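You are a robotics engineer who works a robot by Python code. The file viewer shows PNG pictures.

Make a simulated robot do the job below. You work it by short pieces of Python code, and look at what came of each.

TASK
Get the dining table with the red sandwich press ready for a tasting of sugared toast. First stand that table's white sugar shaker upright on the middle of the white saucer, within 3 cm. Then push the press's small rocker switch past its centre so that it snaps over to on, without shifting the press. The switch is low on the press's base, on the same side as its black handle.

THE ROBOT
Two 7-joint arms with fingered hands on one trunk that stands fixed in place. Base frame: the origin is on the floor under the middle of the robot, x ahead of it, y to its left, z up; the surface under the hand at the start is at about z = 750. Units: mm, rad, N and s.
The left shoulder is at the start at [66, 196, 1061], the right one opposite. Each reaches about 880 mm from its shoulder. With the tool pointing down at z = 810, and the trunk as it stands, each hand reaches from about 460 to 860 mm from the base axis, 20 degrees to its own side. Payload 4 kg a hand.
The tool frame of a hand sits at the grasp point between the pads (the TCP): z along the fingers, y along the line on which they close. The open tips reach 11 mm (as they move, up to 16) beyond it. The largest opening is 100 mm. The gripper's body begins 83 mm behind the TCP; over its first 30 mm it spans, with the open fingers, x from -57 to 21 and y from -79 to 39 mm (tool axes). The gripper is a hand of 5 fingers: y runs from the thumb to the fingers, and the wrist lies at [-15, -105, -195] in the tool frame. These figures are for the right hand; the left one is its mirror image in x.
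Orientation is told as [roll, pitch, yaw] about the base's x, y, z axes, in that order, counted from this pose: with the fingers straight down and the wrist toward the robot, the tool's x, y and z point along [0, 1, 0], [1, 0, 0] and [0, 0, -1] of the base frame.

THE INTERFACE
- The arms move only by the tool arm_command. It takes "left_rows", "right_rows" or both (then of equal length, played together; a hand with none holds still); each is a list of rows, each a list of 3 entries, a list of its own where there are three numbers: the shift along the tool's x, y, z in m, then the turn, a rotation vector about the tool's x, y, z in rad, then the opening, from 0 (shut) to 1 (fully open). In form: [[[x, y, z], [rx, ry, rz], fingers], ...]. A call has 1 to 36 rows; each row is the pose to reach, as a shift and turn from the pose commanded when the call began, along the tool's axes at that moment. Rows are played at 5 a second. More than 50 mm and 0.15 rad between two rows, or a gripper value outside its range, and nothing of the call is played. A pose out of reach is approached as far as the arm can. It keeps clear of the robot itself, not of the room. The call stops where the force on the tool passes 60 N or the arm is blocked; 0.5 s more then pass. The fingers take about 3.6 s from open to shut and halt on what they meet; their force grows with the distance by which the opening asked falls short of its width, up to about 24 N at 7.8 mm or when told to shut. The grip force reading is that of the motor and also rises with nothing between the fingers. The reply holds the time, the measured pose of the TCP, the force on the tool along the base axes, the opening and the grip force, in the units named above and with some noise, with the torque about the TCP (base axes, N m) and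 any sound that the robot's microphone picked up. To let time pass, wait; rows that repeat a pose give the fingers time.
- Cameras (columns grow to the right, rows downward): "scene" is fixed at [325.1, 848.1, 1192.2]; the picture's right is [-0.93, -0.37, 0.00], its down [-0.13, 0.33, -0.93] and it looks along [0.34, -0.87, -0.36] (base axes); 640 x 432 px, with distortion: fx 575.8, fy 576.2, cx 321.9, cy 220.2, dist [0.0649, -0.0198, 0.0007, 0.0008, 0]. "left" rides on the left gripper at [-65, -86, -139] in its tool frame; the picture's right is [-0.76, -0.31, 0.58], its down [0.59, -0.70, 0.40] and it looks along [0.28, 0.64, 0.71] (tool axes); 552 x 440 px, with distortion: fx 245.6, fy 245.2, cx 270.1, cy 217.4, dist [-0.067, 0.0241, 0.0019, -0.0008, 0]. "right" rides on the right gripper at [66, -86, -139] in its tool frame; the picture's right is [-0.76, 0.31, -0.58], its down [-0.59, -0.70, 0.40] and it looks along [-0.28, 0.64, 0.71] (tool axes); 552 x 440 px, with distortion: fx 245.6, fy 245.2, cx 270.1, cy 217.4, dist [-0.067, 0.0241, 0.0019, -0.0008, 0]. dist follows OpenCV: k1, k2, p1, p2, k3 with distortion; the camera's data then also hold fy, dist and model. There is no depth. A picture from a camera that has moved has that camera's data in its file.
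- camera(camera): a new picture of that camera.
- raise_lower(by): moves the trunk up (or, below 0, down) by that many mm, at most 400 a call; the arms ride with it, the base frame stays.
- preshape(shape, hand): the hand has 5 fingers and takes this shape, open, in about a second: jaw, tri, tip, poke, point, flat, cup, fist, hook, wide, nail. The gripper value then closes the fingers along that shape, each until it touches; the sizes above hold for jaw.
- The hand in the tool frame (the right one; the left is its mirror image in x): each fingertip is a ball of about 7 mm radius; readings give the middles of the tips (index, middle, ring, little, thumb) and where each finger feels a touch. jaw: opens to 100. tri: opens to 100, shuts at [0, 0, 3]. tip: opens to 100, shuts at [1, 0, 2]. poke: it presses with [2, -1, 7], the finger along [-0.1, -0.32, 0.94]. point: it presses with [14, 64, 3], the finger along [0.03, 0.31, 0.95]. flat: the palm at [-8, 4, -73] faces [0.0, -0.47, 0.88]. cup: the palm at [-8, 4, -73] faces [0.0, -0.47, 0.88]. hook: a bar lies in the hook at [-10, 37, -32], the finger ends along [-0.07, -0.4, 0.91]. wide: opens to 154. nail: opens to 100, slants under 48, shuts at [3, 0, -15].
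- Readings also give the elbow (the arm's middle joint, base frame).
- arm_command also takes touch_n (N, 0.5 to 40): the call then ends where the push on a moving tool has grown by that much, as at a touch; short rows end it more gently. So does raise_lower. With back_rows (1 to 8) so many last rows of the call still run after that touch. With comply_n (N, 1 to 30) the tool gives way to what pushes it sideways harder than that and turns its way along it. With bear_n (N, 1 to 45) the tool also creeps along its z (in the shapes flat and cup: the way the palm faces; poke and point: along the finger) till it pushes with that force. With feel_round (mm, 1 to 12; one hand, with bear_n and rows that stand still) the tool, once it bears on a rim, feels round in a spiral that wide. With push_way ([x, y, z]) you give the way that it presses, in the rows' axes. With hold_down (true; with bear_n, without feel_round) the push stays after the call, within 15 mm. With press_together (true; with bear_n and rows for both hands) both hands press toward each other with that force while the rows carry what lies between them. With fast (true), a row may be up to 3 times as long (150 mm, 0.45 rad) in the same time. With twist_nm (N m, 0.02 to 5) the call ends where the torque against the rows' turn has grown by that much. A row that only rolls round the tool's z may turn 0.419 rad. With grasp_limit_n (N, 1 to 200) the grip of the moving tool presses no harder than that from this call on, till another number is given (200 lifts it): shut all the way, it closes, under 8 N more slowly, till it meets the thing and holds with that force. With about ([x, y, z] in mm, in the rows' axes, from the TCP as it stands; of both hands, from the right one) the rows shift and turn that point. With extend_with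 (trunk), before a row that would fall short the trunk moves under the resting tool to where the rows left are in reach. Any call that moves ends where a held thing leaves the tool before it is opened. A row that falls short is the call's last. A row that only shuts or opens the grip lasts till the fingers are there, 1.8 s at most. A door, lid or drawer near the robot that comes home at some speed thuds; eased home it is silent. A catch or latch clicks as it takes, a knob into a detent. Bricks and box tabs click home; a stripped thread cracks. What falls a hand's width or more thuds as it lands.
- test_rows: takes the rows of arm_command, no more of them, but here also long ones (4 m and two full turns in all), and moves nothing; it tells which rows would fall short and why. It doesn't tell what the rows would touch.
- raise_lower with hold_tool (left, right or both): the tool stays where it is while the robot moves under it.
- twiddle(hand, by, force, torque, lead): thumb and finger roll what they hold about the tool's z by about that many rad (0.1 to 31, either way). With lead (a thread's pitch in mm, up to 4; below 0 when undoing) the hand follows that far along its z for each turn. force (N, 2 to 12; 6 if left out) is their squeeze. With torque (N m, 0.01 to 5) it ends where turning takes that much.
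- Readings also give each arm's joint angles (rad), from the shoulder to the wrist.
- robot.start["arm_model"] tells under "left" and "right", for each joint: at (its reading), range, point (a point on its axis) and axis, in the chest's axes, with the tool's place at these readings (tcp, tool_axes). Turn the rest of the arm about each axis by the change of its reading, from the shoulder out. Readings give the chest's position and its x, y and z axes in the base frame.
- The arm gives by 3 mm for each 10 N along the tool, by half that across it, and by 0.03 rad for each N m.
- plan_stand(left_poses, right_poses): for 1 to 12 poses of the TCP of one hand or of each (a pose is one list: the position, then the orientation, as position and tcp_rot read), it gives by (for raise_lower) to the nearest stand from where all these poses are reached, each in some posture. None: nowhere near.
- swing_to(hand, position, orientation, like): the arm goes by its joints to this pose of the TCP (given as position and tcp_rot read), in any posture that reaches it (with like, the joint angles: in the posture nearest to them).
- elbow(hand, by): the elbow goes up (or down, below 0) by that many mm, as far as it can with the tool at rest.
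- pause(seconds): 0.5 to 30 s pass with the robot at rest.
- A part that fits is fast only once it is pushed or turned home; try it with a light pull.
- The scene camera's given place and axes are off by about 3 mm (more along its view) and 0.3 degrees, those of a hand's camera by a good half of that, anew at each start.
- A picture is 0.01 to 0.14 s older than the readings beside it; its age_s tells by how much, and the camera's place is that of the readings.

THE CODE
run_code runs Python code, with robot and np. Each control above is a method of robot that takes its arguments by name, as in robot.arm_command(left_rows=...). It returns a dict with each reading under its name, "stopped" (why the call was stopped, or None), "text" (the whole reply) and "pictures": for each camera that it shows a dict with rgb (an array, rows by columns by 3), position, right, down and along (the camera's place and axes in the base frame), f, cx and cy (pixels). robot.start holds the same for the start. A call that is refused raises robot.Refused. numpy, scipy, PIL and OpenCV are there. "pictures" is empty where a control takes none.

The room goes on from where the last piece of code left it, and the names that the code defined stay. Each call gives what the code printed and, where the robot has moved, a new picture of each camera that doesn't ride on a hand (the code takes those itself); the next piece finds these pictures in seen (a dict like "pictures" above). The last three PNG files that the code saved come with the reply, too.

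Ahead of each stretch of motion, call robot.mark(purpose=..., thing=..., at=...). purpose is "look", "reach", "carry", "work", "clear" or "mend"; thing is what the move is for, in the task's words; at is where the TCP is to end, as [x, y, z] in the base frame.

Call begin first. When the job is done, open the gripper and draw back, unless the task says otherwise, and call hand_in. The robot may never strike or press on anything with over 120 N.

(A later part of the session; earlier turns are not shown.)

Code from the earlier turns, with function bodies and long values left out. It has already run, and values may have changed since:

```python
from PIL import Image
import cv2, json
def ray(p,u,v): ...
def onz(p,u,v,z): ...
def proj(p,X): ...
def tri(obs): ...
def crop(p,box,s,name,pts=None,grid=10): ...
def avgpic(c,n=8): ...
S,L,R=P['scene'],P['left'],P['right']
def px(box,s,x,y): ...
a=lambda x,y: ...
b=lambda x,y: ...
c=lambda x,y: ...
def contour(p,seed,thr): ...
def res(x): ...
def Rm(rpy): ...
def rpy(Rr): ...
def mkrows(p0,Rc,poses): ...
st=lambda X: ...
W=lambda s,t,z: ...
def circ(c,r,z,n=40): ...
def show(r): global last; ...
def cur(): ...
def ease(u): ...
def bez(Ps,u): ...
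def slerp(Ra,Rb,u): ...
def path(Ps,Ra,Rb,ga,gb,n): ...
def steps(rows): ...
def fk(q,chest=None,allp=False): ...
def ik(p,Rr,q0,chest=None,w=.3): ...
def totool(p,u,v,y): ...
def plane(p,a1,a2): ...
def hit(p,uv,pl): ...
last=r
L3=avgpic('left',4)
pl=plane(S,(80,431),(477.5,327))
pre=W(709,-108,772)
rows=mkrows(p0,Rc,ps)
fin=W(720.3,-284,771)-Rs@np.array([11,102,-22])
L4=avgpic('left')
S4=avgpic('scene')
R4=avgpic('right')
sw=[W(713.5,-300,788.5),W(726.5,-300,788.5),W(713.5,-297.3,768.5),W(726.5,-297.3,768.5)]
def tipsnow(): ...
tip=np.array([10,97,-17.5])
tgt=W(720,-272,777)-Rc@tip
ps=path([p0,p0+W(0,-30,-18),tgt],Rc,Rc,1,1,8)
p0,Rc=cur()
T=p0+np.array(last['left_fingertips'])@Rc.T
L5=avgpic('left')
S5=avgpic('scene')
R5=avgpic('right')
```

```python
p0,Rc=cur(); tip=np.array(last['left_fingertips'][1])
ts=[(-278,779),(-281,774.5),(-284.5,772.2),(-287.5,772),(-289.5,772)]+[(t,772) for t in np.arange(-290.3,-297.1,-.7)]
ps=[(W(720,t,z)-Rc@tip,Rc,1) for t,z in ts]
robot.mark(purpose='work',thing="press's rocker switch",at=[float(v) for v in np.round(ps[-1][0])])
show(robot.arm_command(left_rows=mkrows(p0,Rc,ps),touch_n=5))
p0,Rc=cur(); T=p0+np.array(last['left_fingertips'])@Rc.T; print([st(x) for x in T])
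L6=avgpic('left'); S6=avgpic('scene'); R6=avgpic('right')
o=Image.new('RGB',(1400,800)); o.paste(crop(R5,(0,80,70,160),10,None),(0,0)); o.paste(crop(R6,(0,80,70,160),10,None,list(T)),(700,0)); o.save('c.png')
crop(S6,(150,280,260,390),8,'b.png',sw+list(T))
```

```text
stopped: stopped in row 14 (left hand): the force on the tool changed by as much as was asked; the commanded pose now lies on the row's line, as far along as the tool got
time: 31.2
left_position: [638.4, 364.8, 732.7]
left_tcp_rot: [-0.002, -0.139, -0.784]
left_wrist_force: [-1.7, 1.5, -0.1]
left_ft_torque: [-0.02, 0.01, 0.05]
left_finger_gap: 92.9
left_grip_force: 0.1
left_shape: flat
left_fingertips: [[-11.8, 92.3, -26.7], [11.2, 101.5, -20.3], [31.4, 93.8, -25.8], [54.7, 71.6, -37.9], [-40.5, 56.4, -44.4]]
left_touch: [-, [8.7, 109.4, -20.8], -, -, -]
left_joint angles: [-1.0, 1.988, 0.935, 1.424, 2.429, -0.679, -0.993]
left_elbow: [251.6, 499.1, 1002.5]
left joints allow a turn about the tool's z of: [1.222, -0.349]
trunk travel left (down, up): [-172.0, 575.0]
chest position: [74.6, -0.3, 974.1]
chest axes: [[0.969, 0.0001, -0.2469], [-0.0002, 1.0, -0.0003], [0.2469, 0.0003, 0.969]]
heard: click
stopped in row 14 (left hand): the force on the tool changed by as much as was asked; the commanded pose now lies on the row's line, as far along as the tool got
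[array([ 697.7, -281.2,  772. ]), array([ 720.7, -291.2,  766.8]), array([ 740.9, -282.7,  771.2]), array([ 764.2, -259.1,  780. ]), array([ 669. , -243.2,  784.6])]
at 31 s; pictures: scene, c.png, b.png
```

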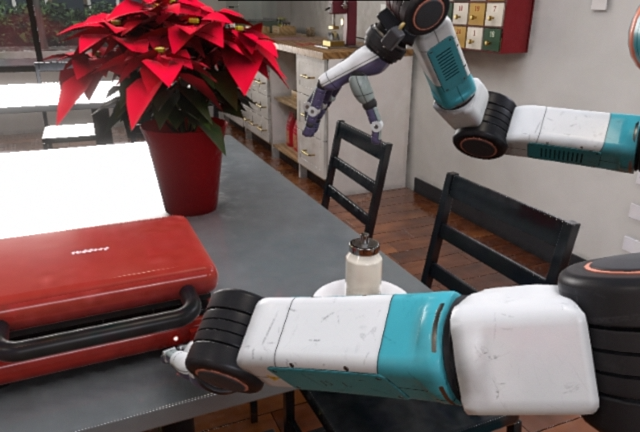

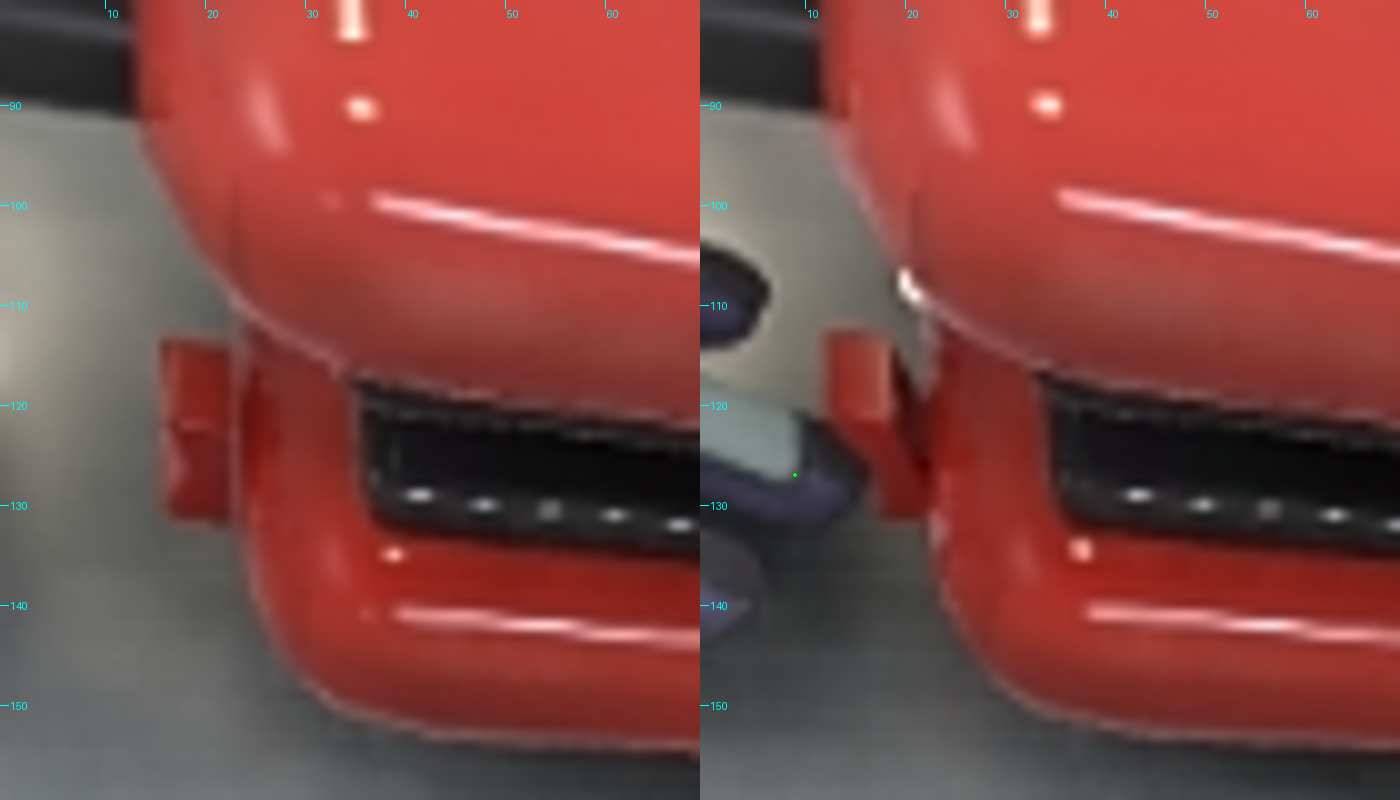

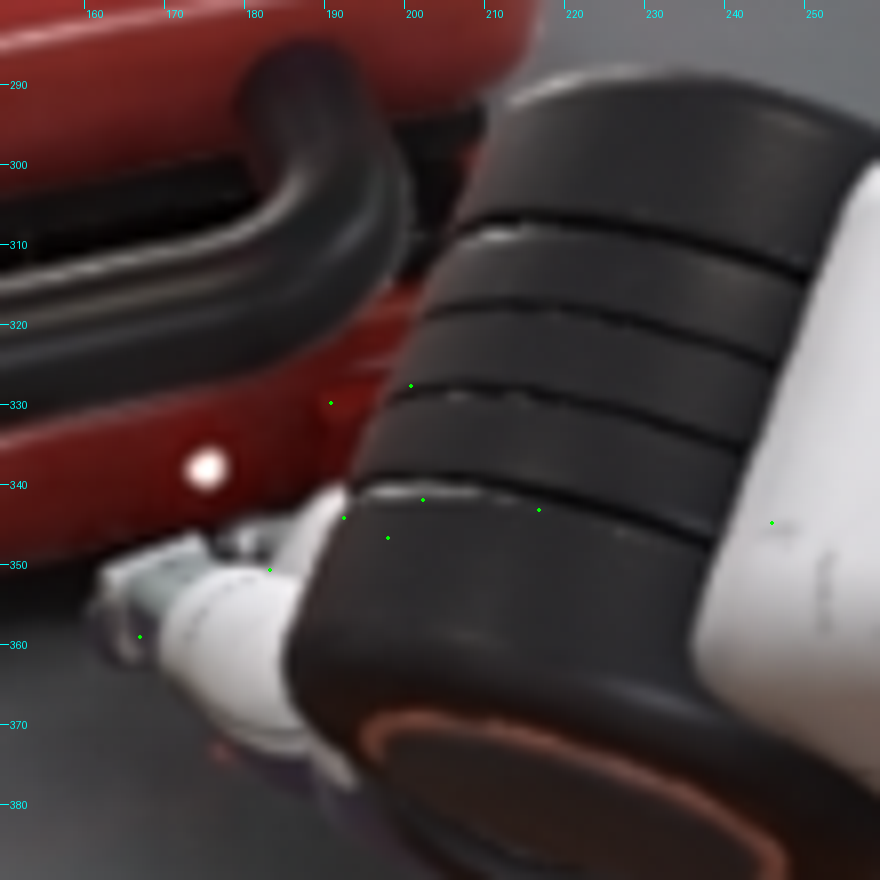

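```python
p0,Rc=cur(); end=W(705,-60,772)
robot.mark(purpose='clear',thing="press's rocker switch",at=[float(v) for v in np.round(end)])
show(robot.arm_command(left_rows=mkrows(p0,Rc,path([p0,p0+W(0,55,2),end],Rc,Rc,1,1,8))))
L7=avgpic('left'); S7=avgpic('scene'); R7=avgpic('right')
o=Image.new('RGB',(1440,1100)); o.paste(crop(S,(0,205,480,388),3,None,grid=50),(0,0)); o.paste(crop(S7,(0,205,480,388),3,None,grid=50),(0,550)); o.save('a.png')
o=Image.new('RGB',(1400,800)); o.paste(crop(R5,(0,80,70,160),10,None),(0,0)); o.paste(crop(R7,(0,80,70,160),10,None),(700,0)); o.save('b.png')
crop(S7,(300,220,430,340),7,'c.png',circ((551,113.5),26,758)+circ((551,113.5),21.5,865))
g=lambda p,b:p['rgb'][b[1]:b[3],b[0]:b[2]].astype(np.float32).mean(2)
for nm,b_ in [('logo',(58,234,122,266)),('handle',(150,270,214,322)),('pot',(140,150,228,214))]:
    print(nm,cv2.phaseCorrelate(g(S,b_),g(S7,b_),cv2.createHanningWindow((b_[2]-b_[0],b_[3]-b_[1]),cv2.CV_32F)))
```

```text
stopped: None
time: 33.4
left_position: [540.2, 456.3, 772.9]
left_tcp_rot: [0.0, -0.137, -0.784]
left_wrist_force: [0.4, -0.5, 0.0]
left_ft_torque: [0.01, 0.02, 0.01]
left_finger_gap: 92.9
left_grip_force: 0.0
left_shape: flat
left_fingertips: [[-11.8, 92.3, -26.7], [11.2, 100.2, -21.6], [31.4, 93.8, -25.8], [54.7, 71.6, -37.9], [-40.5, 56.4, -44.4]]
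left_joint angles: [-0.763, 1.634, 0.925, 1.546, 2.241, -0.962, -0.991]
left_elbow: [142.9, 534.3, 978.2]
left joints allow a turn about the tool's z of: [2.269, -3.665]
trunk travel left (down, up): [-172.0, 575.0]
chest position: [74.3, -0.5, 974.1]
chest axes: [[0.9691, -0.0008, -0.2468], [0.0008, 1.0, -0.0002], [0.2468, 0.0, 0.9691]]
logo ((-0.13658198357302354, 0.11276269230450886), 0.9936430747620761)
handle ((0.08904192847420944, -0.06075010770982914), 0.9516339431758281)
pot ((-0.05460928363361006, -0.028435878987444596), 0.9566689838965734)
at 33 s; pictures: scene, a.png, b.png, c.png
```

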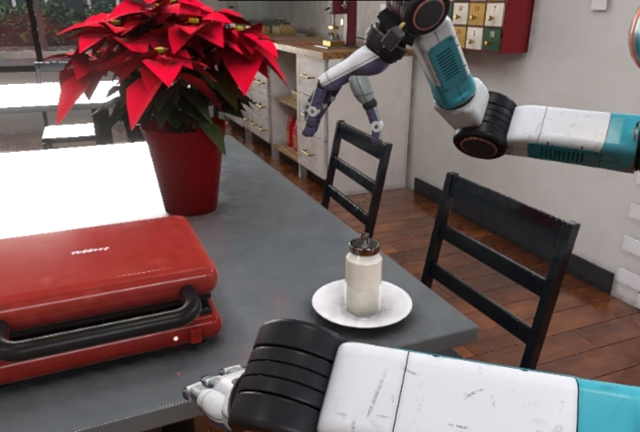

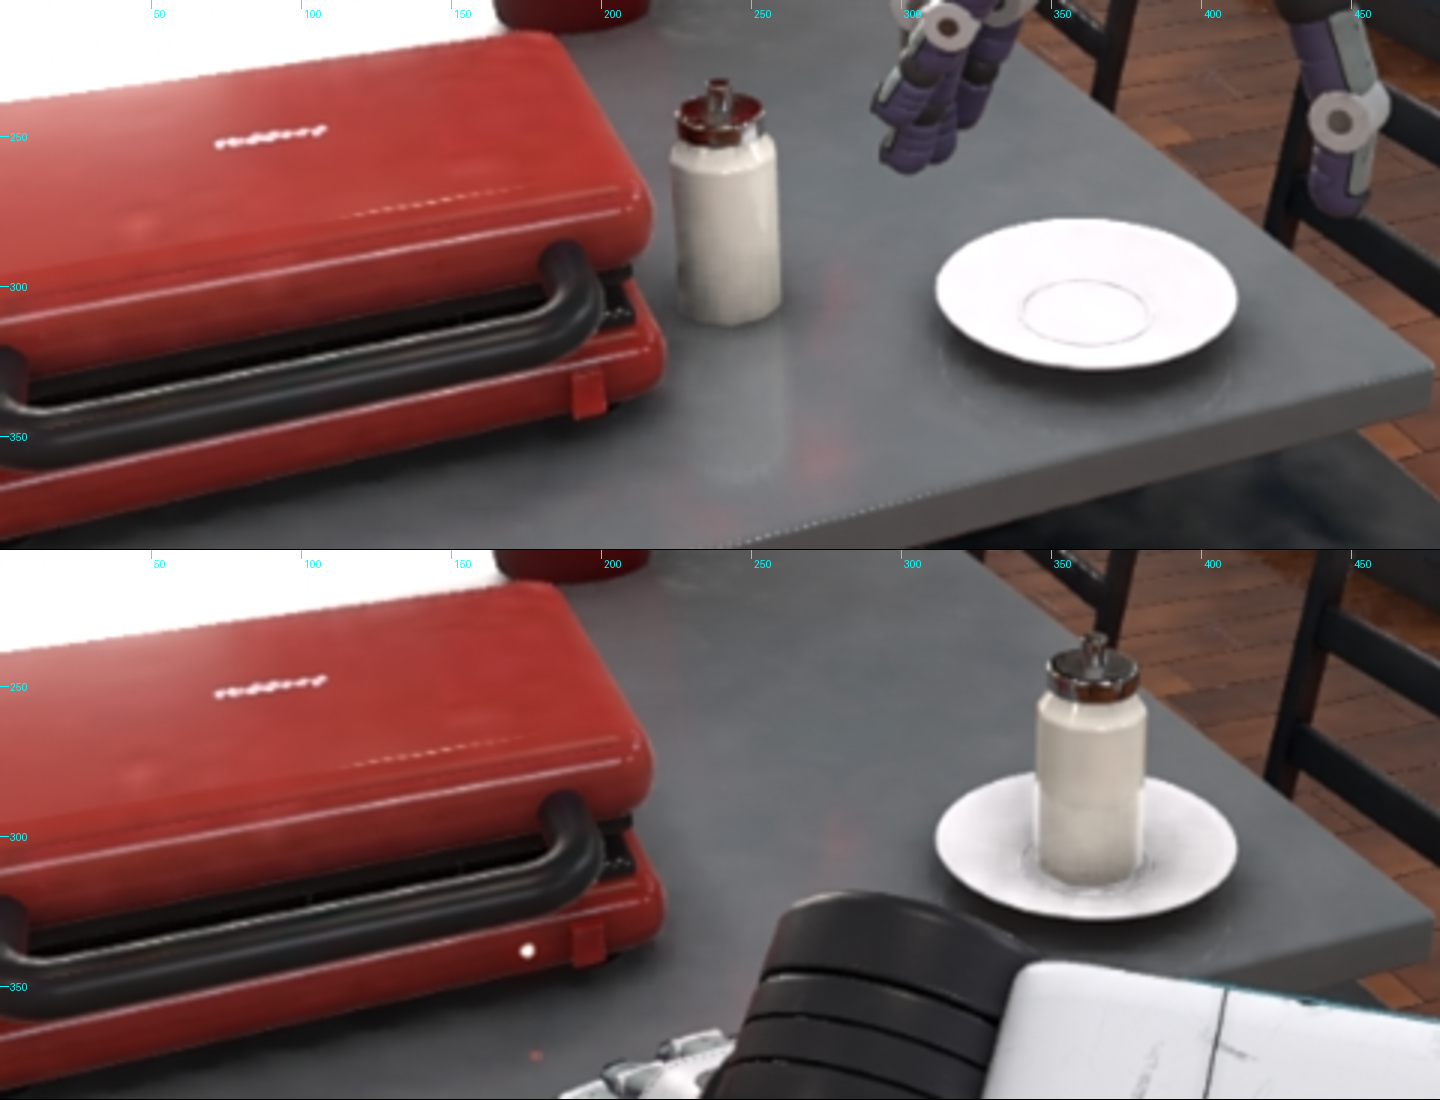

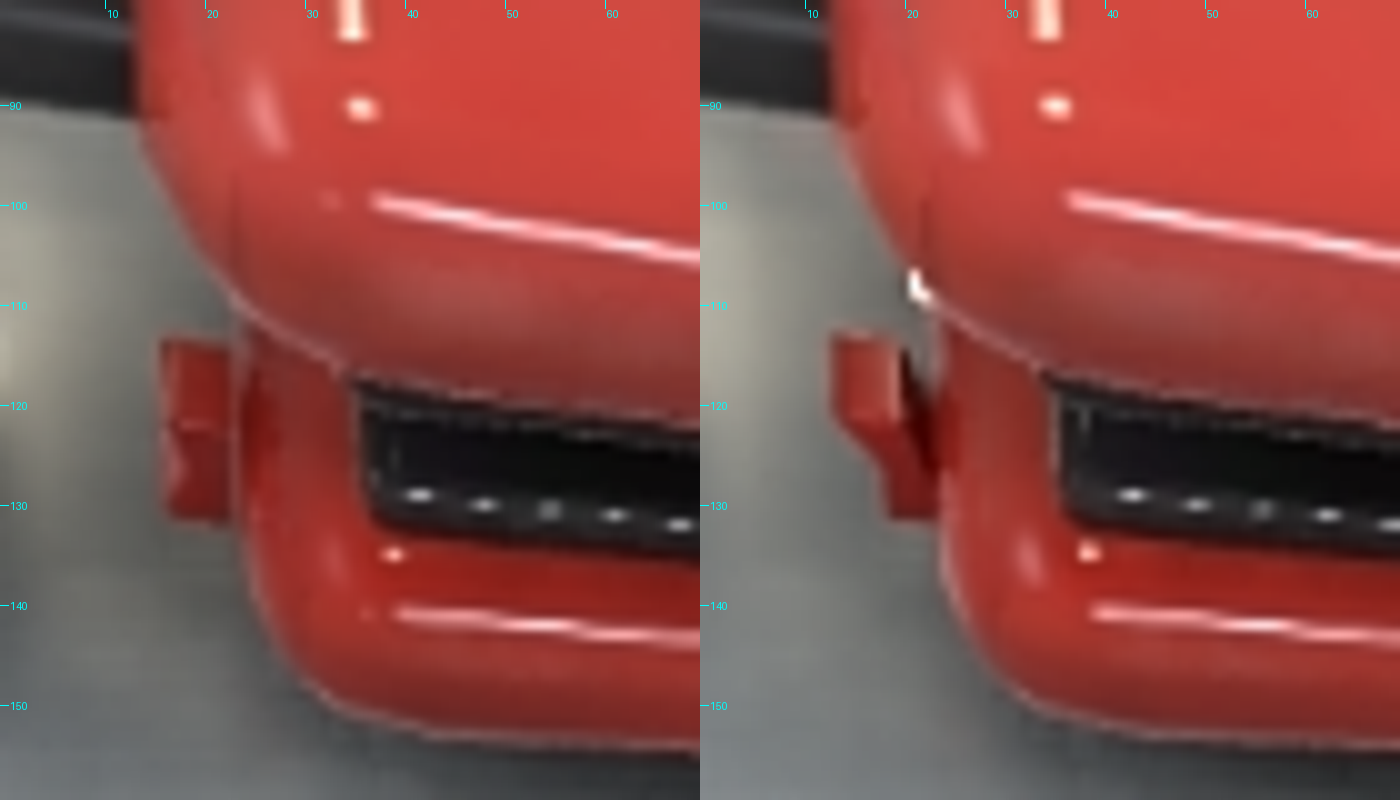

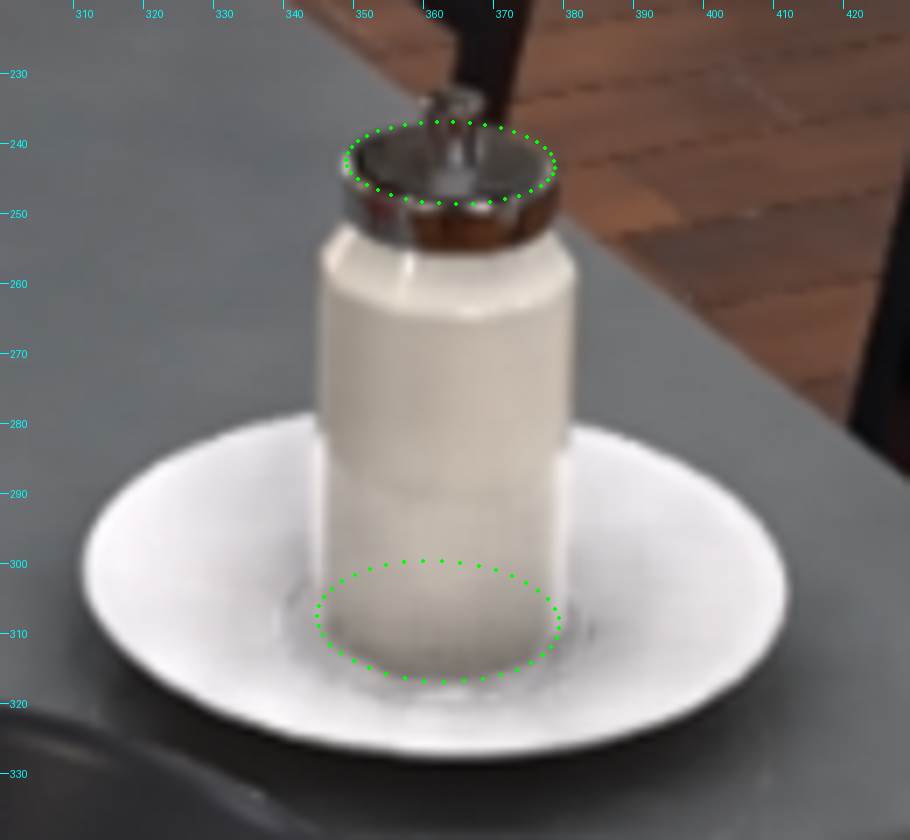

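Request:
hand_in()

```text
Handed in.
```

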